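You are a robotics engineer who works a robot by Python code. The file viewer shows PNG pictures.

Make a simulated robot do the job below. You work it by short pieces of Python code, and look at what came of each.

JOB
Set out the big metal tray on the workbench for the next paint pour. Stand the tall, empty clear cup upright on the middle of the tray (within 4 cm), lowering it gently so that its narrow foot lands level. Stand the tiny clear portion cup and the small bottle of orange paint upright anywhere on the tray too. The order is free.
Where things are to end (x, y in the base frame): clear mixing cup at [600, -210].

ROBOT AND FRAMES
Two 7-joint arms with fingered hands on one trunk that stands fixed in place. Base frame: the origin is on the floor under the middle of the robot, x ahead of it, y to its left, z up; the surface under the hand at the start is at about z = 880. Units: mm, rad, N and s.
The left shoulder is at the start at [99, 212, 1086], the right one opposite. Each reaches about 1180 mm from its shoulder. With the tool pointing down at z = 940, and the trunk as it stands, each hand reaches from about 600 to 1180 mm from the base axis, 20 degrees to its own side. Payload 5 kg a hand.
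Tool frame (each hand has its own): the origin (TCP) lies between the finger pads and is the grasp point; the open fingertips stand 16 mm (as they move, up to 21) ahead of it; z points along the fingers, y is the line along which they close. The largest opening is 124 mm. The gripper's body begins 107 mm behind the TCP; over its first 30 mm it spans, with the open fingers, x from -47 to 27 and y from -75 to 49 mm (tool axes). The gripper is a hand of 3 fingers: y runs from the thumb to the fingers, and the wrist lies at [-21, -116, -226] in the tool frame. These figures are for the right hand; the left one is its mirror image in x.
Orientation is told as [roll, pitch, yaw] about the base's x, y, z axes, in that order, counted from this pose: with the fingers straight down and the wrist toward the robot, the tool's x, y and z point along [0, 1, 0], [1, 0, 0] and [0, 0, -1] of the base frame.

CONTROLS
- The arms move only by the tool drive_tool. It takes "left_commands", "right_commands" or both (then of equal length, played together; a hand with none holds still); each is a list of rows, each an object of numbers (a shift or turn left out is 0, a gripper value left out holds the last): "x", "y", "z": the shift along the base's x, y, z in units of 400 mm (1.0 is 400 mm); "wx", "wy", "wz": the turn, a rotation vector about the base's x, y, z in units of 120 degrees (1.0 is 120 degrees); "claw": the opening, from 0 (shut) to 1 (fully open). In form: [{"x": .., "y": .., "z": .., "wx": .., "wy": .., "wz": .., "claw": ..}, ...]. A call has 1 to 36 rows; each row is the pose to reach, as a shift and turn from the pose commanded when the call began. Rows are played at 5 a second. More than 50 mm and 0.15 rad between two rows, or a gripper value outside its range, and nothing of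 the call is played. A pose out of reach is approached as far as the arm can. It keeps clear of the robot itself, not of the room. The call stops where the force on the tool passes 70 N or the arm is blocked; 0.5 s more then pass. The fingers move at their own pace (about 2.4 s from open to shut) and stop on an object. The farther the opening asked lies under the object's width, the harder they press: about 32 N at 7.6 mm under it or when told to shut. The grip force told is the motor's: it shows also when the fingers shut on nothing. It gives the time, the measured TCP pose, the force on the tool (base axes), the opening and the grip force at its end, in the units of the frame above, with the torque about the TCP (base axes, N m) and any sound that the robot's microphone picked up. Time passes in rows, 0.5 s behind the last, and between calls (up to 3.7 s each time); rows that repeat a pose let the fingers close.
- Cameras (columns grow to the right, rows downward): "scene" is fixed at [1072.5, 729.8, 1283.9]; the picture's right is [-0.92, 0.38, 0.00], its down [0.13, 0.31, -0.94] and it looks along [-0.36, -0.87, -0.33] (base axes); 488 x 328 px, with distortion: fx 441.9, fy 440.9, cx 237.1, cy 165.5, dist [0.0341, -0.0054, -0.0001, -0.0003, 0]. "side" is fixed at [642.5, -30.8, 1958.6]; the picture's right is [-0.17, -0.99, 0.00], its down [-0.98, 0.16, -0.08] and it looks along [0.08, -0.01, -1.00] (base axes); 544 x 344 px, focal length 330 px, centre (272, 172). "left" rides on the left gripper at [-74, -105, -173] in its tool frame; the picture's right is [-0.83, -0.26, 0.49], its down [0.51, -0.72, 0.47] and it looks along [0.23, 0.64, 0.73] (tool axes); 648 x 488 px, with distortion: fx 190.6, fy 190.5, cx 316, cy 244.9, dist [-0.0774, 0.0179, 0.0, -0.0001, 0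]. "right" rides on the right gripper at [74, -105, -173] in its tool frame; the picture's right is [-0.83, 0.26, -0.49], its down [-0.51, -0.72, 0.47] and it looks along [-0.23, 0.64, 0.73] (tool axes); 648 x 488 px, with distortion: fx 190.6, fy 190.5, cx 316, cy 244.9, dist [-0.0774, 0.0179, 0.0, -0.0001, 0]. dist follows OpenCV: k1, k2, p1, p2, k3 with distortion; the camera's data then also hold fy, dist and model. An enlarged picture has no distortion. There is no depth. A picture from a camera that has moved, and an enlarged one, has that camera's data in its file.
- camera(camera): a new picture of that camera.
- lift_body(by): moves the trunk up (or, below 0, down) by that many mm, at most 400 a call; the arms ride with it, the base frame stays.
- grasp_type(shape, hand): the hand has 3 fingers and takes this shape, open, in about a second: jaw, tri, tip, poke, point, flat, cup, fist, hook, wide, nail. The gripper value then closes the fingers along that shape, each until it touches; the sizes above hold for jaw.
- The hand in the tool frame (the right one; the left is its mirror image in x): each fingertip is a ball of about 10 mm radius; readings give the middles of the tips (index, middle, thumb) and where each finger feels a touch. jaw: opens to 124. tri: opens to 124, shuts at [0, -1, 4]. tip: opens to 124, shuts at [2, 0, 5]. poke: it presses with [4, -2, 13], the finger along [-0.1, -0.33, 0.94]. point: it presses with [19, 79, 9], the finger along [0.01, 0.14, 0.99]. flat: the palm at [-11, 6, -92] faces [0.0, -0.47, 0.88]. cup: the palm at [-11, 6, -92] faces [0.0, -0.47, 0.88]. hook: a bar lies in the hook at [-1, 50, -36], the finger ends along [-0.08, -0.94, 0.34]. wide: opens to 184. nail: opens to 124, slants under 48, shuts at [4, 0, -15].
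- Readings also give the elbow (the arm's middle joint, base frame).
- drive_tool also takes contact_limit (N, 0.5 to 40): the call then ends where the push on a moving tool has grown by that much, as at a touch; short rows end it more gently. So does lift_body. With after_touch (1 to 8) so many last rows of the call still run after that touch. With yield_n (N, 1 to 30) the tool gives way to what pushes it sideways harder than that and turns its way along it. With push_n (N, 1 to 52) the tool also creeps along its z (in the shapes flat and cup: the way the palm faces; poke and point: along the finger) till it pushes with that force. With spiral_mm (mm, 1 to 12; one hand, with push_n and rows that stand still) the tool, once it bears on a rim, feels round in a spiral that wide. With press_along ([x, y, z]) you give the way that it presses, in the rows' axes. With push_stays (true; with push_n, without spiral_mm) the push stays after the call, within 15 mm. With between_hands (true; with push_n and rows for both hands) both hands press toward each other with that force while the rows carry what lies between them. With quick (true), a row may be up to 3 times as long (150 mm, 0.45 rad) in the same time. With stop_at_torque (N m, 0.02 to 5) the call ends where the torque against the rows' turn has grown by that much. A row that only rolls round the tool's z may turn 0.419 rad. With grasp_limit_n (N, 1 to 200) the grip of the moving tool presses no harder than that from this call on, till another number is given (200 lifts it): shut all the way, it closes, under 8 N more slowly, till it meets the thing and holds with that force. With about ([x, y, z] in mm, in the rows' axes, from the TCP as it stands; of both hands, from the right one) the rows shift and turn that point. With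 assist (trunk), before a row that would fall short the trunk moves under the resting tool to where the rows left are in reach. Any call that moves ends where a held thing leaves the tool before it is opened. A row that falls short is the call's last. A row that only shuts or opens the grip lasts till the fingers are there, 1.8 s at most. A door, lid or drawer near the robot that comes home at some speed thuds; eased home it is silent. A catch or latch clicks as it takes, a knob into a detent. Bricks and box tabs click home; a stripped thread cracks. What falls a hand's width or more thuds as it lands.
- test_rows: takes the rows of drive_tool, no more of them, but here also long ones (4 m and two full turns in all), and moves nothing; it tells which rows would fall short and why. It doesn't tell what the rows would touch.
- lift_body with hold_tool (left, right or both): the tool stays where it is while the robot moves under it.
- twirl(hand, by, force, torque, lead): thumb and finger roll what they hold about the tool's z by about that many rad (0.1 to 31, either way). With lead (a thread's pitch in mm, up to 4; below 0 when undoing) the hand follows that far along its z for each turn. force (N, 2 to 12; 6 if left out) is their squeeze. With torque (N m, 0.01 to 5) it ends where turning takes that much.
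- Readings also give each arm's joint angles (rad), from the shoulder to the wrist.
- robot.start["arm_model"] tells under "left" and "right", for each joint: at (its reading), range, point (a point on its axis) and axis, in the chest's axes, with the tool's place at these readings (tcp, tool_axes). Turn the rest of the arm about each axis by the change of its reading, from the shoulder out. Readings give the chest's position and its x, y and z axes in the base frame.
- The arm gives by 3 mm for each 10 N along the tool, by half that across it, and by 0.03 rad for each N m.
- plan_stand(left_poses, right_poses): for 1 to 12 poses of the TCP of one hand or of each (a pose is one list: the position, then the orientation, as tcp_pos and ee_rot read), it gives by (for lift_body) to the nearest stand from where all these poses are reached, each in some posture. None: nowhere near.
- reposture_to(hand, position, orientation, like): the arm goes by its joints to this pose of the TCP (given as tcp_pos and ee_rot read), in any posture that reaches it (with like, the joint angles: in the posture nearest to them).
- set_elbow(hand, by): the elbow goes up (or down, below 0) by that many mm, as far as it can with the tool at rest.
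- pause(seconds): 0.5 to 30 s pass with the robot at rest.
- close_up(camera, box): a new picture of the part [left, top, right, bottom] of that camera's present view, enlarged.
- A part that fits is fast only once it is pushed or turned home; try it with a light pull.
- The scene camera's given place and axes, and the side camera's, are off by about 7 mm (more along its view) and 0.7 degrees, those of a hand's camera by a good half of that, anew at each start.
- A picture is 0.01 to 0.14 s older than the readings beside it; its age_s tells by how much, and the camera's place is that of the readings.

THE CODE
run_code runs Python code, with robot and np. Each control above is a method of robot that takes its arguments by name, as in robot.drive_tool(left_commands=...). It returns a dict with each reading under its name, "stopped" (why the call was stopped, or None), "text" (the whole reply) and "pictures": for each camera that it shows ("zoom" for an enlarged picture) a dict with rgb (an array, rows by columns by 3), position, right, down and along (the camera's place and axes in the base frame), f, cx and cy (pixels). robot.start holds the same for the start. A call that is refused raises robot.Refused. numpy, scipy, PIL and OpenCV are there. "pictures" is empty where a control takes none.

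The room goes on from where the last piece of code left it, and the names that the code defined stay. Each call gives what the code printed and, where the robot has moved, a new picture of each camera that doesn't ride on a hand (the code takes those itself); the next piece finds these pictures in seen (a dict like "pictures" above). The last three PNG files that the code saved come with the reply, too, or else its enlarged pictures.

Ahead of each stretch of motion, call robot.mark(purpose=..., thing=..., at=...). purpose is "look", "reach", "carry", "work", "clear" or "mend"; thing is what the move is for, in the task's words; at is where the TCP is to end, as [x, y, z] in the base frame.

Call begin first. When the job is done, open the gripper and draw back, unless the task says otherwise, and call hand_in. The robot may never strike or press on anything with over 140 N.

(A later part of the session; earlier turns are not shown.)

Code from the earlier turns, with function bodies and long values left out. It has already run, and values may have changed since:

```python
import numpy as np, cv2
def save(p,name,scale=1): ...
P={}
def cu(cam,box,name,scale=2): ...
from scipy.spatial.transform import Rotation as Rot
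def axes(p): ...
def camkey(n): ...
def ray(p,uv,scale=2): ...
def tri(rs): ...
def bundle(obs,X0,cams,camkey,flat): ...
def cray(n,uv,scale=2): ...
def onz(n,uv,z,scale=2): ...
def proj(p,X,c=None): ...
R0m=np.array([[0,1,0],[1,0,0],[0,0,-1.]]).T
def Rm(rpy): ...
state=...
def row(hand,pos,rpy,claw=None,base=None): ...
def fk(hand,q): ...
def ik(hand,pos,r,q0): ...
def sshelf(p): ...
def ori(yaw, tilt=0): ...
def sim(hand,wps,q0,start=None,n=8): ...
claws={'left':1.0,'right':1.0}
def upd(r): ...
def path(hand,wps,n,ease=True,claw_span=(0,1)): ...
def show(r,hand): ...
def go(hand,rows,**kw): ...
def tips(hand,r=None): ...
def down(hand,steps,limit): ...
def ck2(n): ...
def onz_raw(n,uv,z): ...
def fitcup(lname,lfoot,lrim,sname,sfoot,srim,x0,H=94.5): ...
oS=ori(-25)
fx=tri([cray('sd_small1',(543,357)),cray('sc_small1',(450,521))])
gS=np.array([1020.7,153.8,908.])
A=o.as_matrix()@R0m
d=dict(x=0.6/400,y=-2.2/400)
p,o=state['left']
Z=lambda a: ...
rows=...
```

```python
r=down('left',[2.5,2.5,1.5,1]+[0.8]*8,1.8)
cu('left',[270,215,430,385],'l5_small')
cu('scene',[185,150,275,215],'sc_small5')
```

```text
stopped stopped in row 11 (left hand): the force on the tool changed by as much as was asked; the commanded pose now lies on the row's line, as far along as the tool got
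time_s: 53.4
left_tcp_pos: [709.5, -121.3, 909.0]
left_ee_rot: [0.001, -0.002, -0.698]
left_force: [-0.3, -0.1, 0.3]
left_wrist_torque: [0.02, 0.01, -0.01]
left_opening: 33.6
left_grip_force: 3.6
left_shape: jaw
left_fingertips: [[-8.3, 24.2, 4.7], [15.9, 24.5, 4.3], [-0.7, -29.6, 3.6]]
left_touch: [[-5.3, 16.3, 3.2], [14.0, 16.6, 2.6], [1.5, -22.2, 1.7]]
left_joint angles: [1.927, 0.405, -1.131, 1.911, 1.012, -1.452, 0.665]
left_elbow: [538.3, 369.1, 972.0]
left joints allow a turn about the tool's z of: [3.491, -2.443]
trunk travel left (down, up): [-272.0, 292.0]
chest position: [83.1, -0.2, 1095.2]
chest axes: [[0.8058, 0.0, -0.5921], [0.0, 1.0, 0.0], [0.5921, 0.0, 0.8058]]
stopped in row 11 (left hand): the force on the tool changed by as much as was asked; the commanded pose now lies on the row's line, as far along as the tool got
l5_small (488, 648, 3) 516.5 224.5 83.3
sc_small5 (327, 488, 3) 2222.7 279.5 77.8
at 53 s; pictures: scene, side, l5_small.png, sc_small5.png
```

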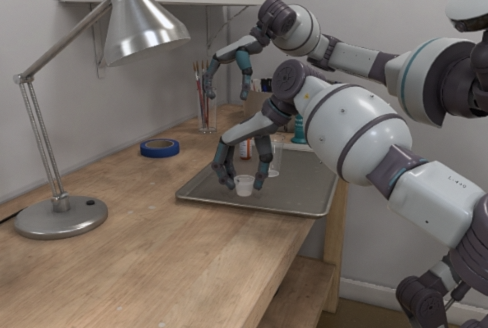

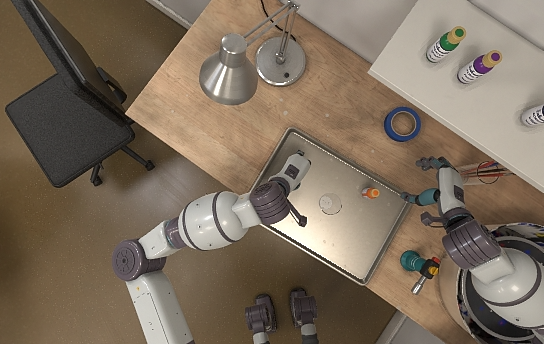

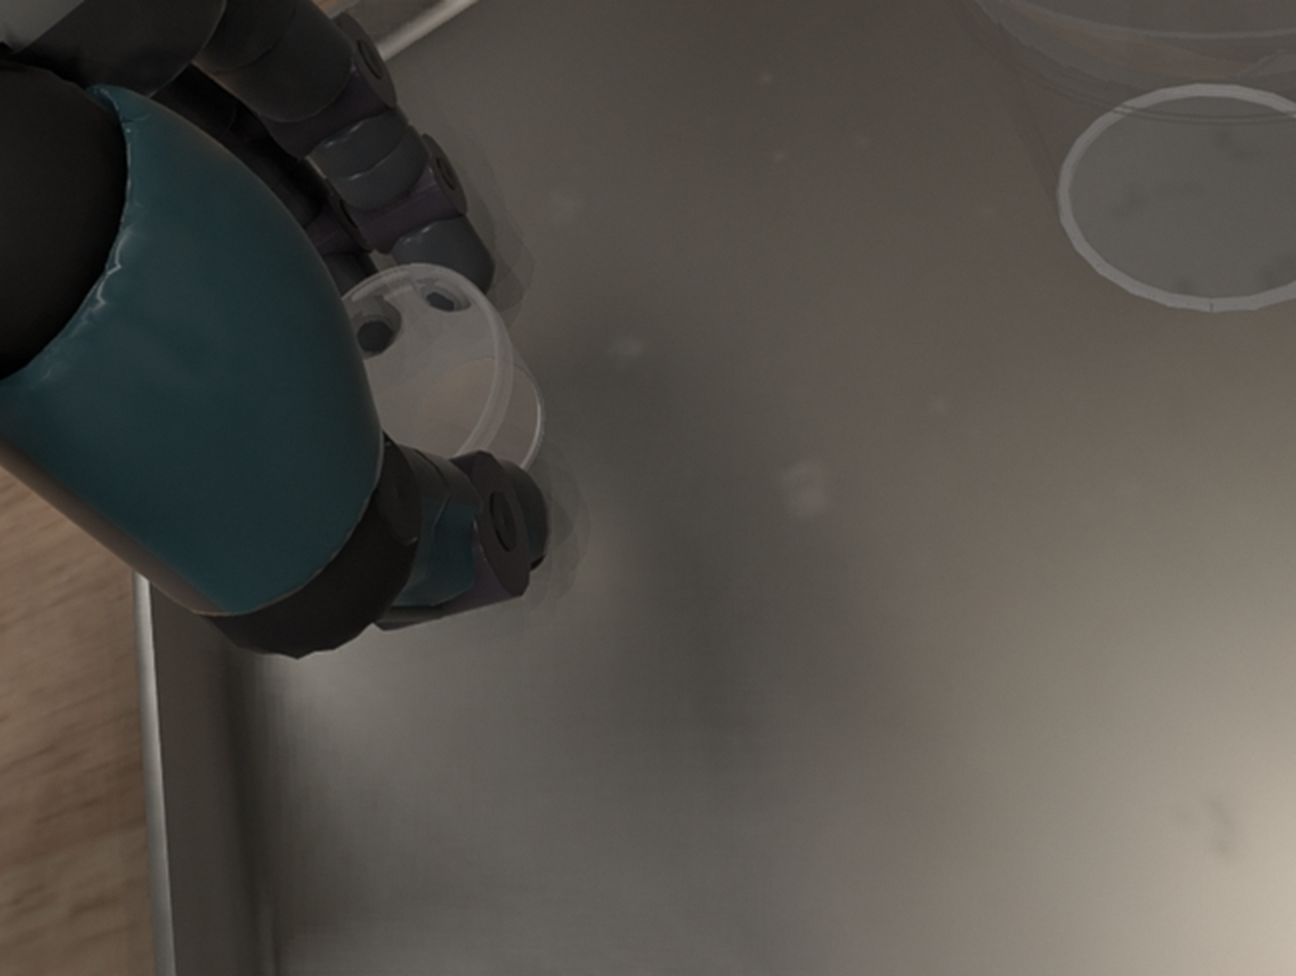

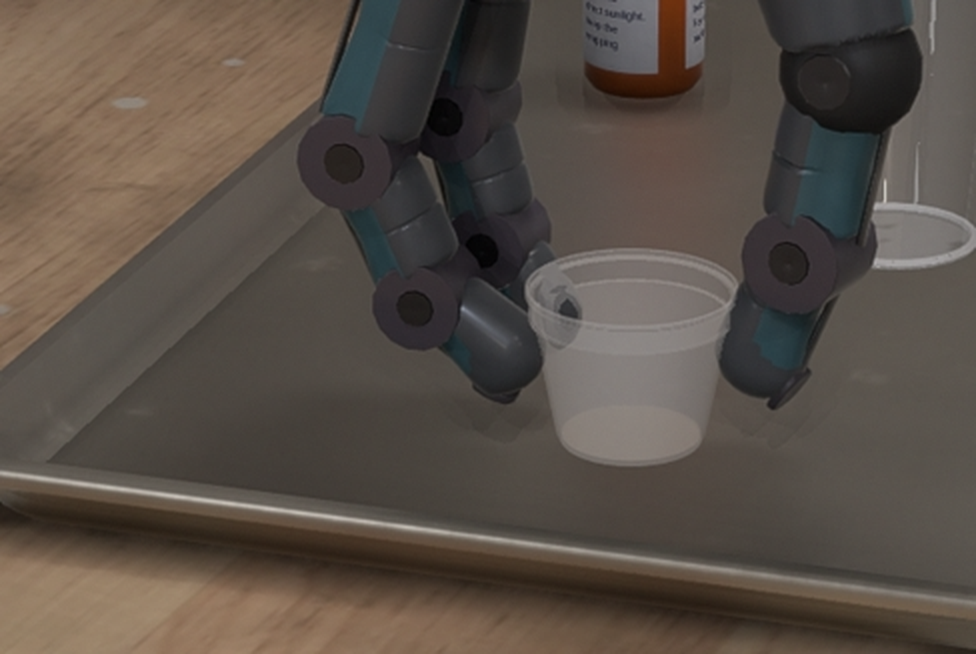

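```python
robot.mark(purpose='clear',thing='tiny clear portion cup',at=[665,50,1050])
p,o=state['left'];claws['left']=0.66
rows,poses=path('left',[(p+[0,0,45],o),([700,-80,1000],o,0.8),([665,50,1050],ori(-28),1.0)],12)
rows=[dict(claw=0.66)]+rows
print(robot.test_rows(left_commands=rows)['text'])
r=go('left',rows)
cu('scene',[165,110,355,230],'sc_end')
cu('side',[235,120,425,295],'sd_end')
save(seen['side'],'side_end.png',2.5)
```

```text
max step 28.1 0.05
every row is in reach
left fingertips at the last pose, as now bent (base frame): [[683.0, 31.0, 1047.0], [695.0, 52.0, 1047.0], [639.0, 63.0, 1048.0]]
stopped None
time_s: 58.0
left_tcp_pos: [665.9, 49.9, 1052.1]
left_ee_rot: [-0.001, 0.001, -0.495]
left_force: [-0.5, 0.0, 0.3]
left_wrist_torque: [0.02, 0.0, 0.0]
left_opening: 118.7
left_grip_force: 0.0
left_shape: jaw
left_fingertips: [[-9.1, 70.8, 3.1], [16.5, 70.8, 5.3], [0.4, -72.6, 2.5]]
left_joint angles: [2.046, 0.679, -0.911, 2.103, 1.251, -1.679, 0.771]
left_elbow: [488.2, 493.5, 1042.5]
left joints allow a turn about the tool's z of: [3.491, -2.443]
trunk travel left (down, up): [-272.0, 292.0]
chest position: [83.0, -0.2, 1095.4]
chest axes: [[0.8059, 0.0001, -0.592], [-0.0001, 1.0, 0.0], [0.592, 0.0, 0.8059]]
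sc_end (327, 488, 3) 1137.0 185.1 152.0
sd_end (344, 544, 3) 648.0 158.0 102.2
at 58 s; pictures: scene, side, sc_end.png, sd_end.png, side_end.png
```

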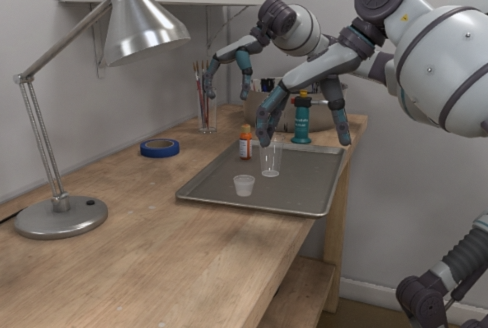

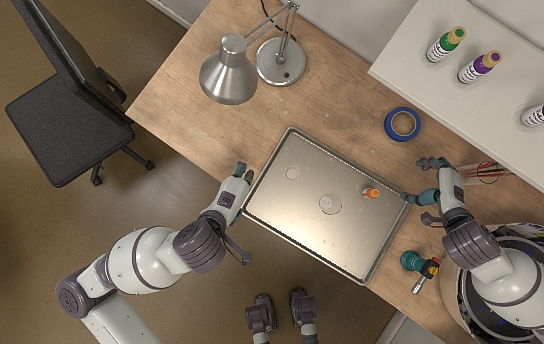

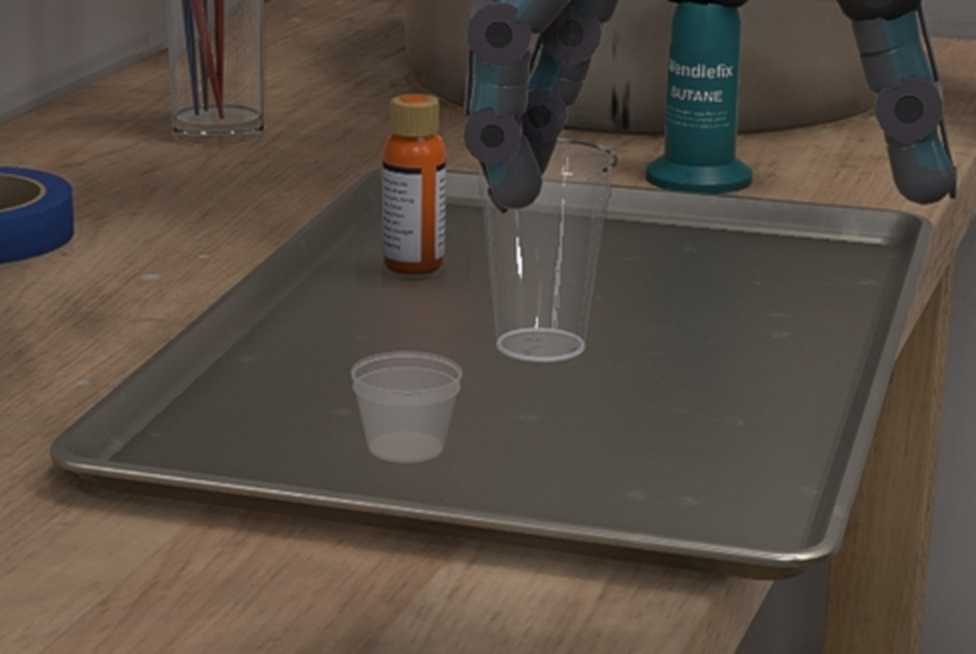

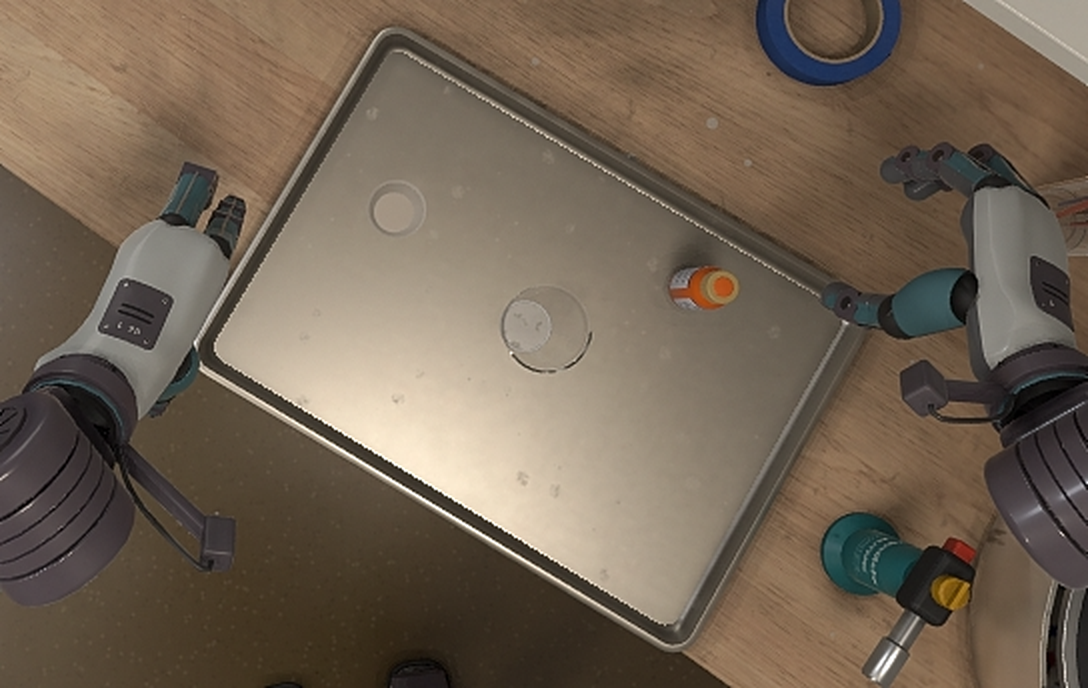

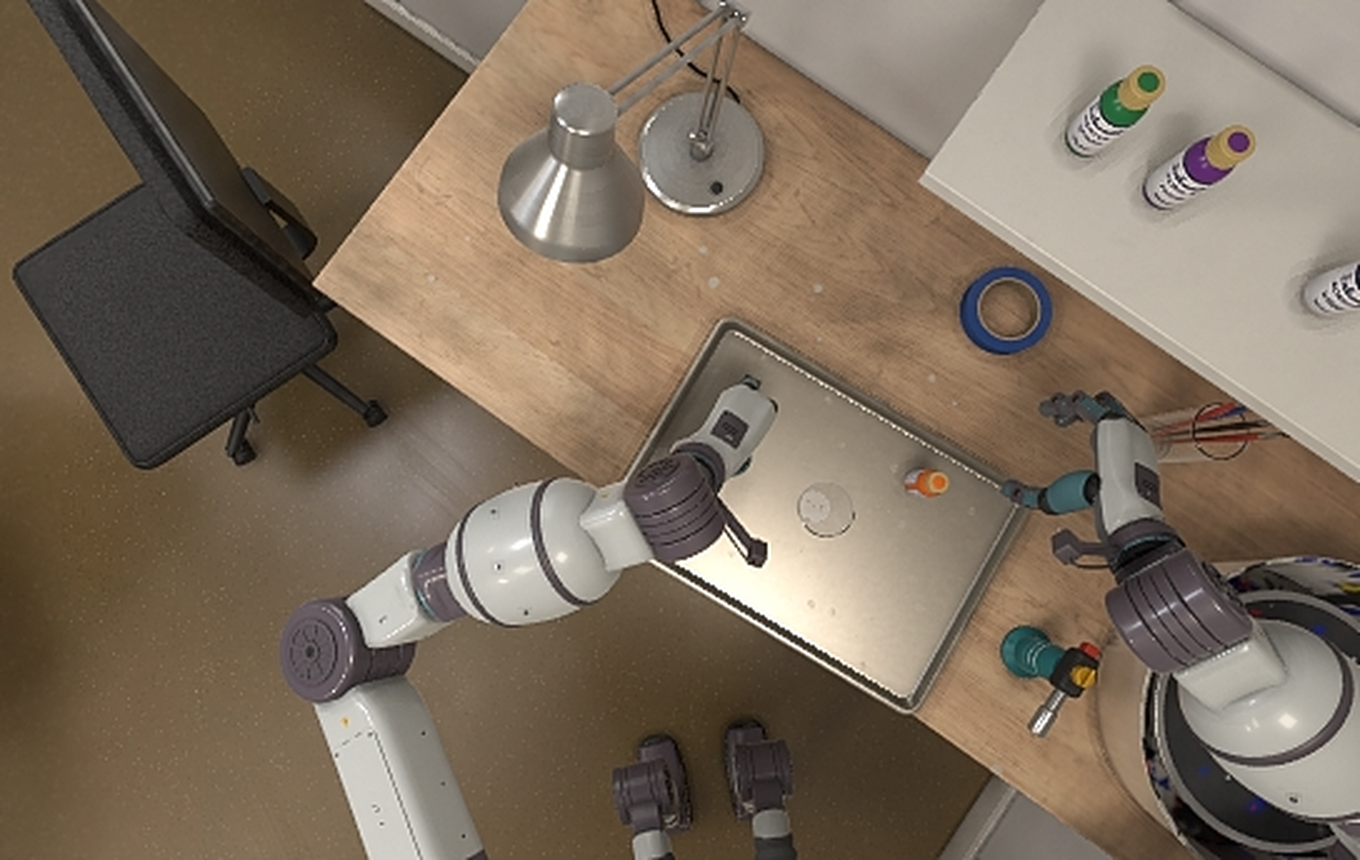

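```python
f,e=tri([cray('sd_end',(526,324)),cray('sc_end',(541,344))]);print('foot',f.round(1),e)
print('rim',onz('sd_end',(546,329),f[2]+94.5).round(1))
cs=np.array([onz('sd_end',uv,904) for uv in[(386,28),(197,360),(681,651),(868,310)]]);m=cs.mean(0)
print('tray middle',m.round(1),'off',np.linalg.norm((f-m)[:2]).round(1),'off goal',np.linalg.norm(f[:2]-[600,-210]).round(1))
```

```text
foot [ 602.4 -208.4  891. ] [1.3, 1.3]
rim [ 600.8 -207.6  985.5]
tray middle [ 595.  -210.4  904. ] off 7.7 off goal 2.9
at 58 s; pictures: none, as the robot has not moved
```

Request:
hand_in()

```text
Handed in.
```

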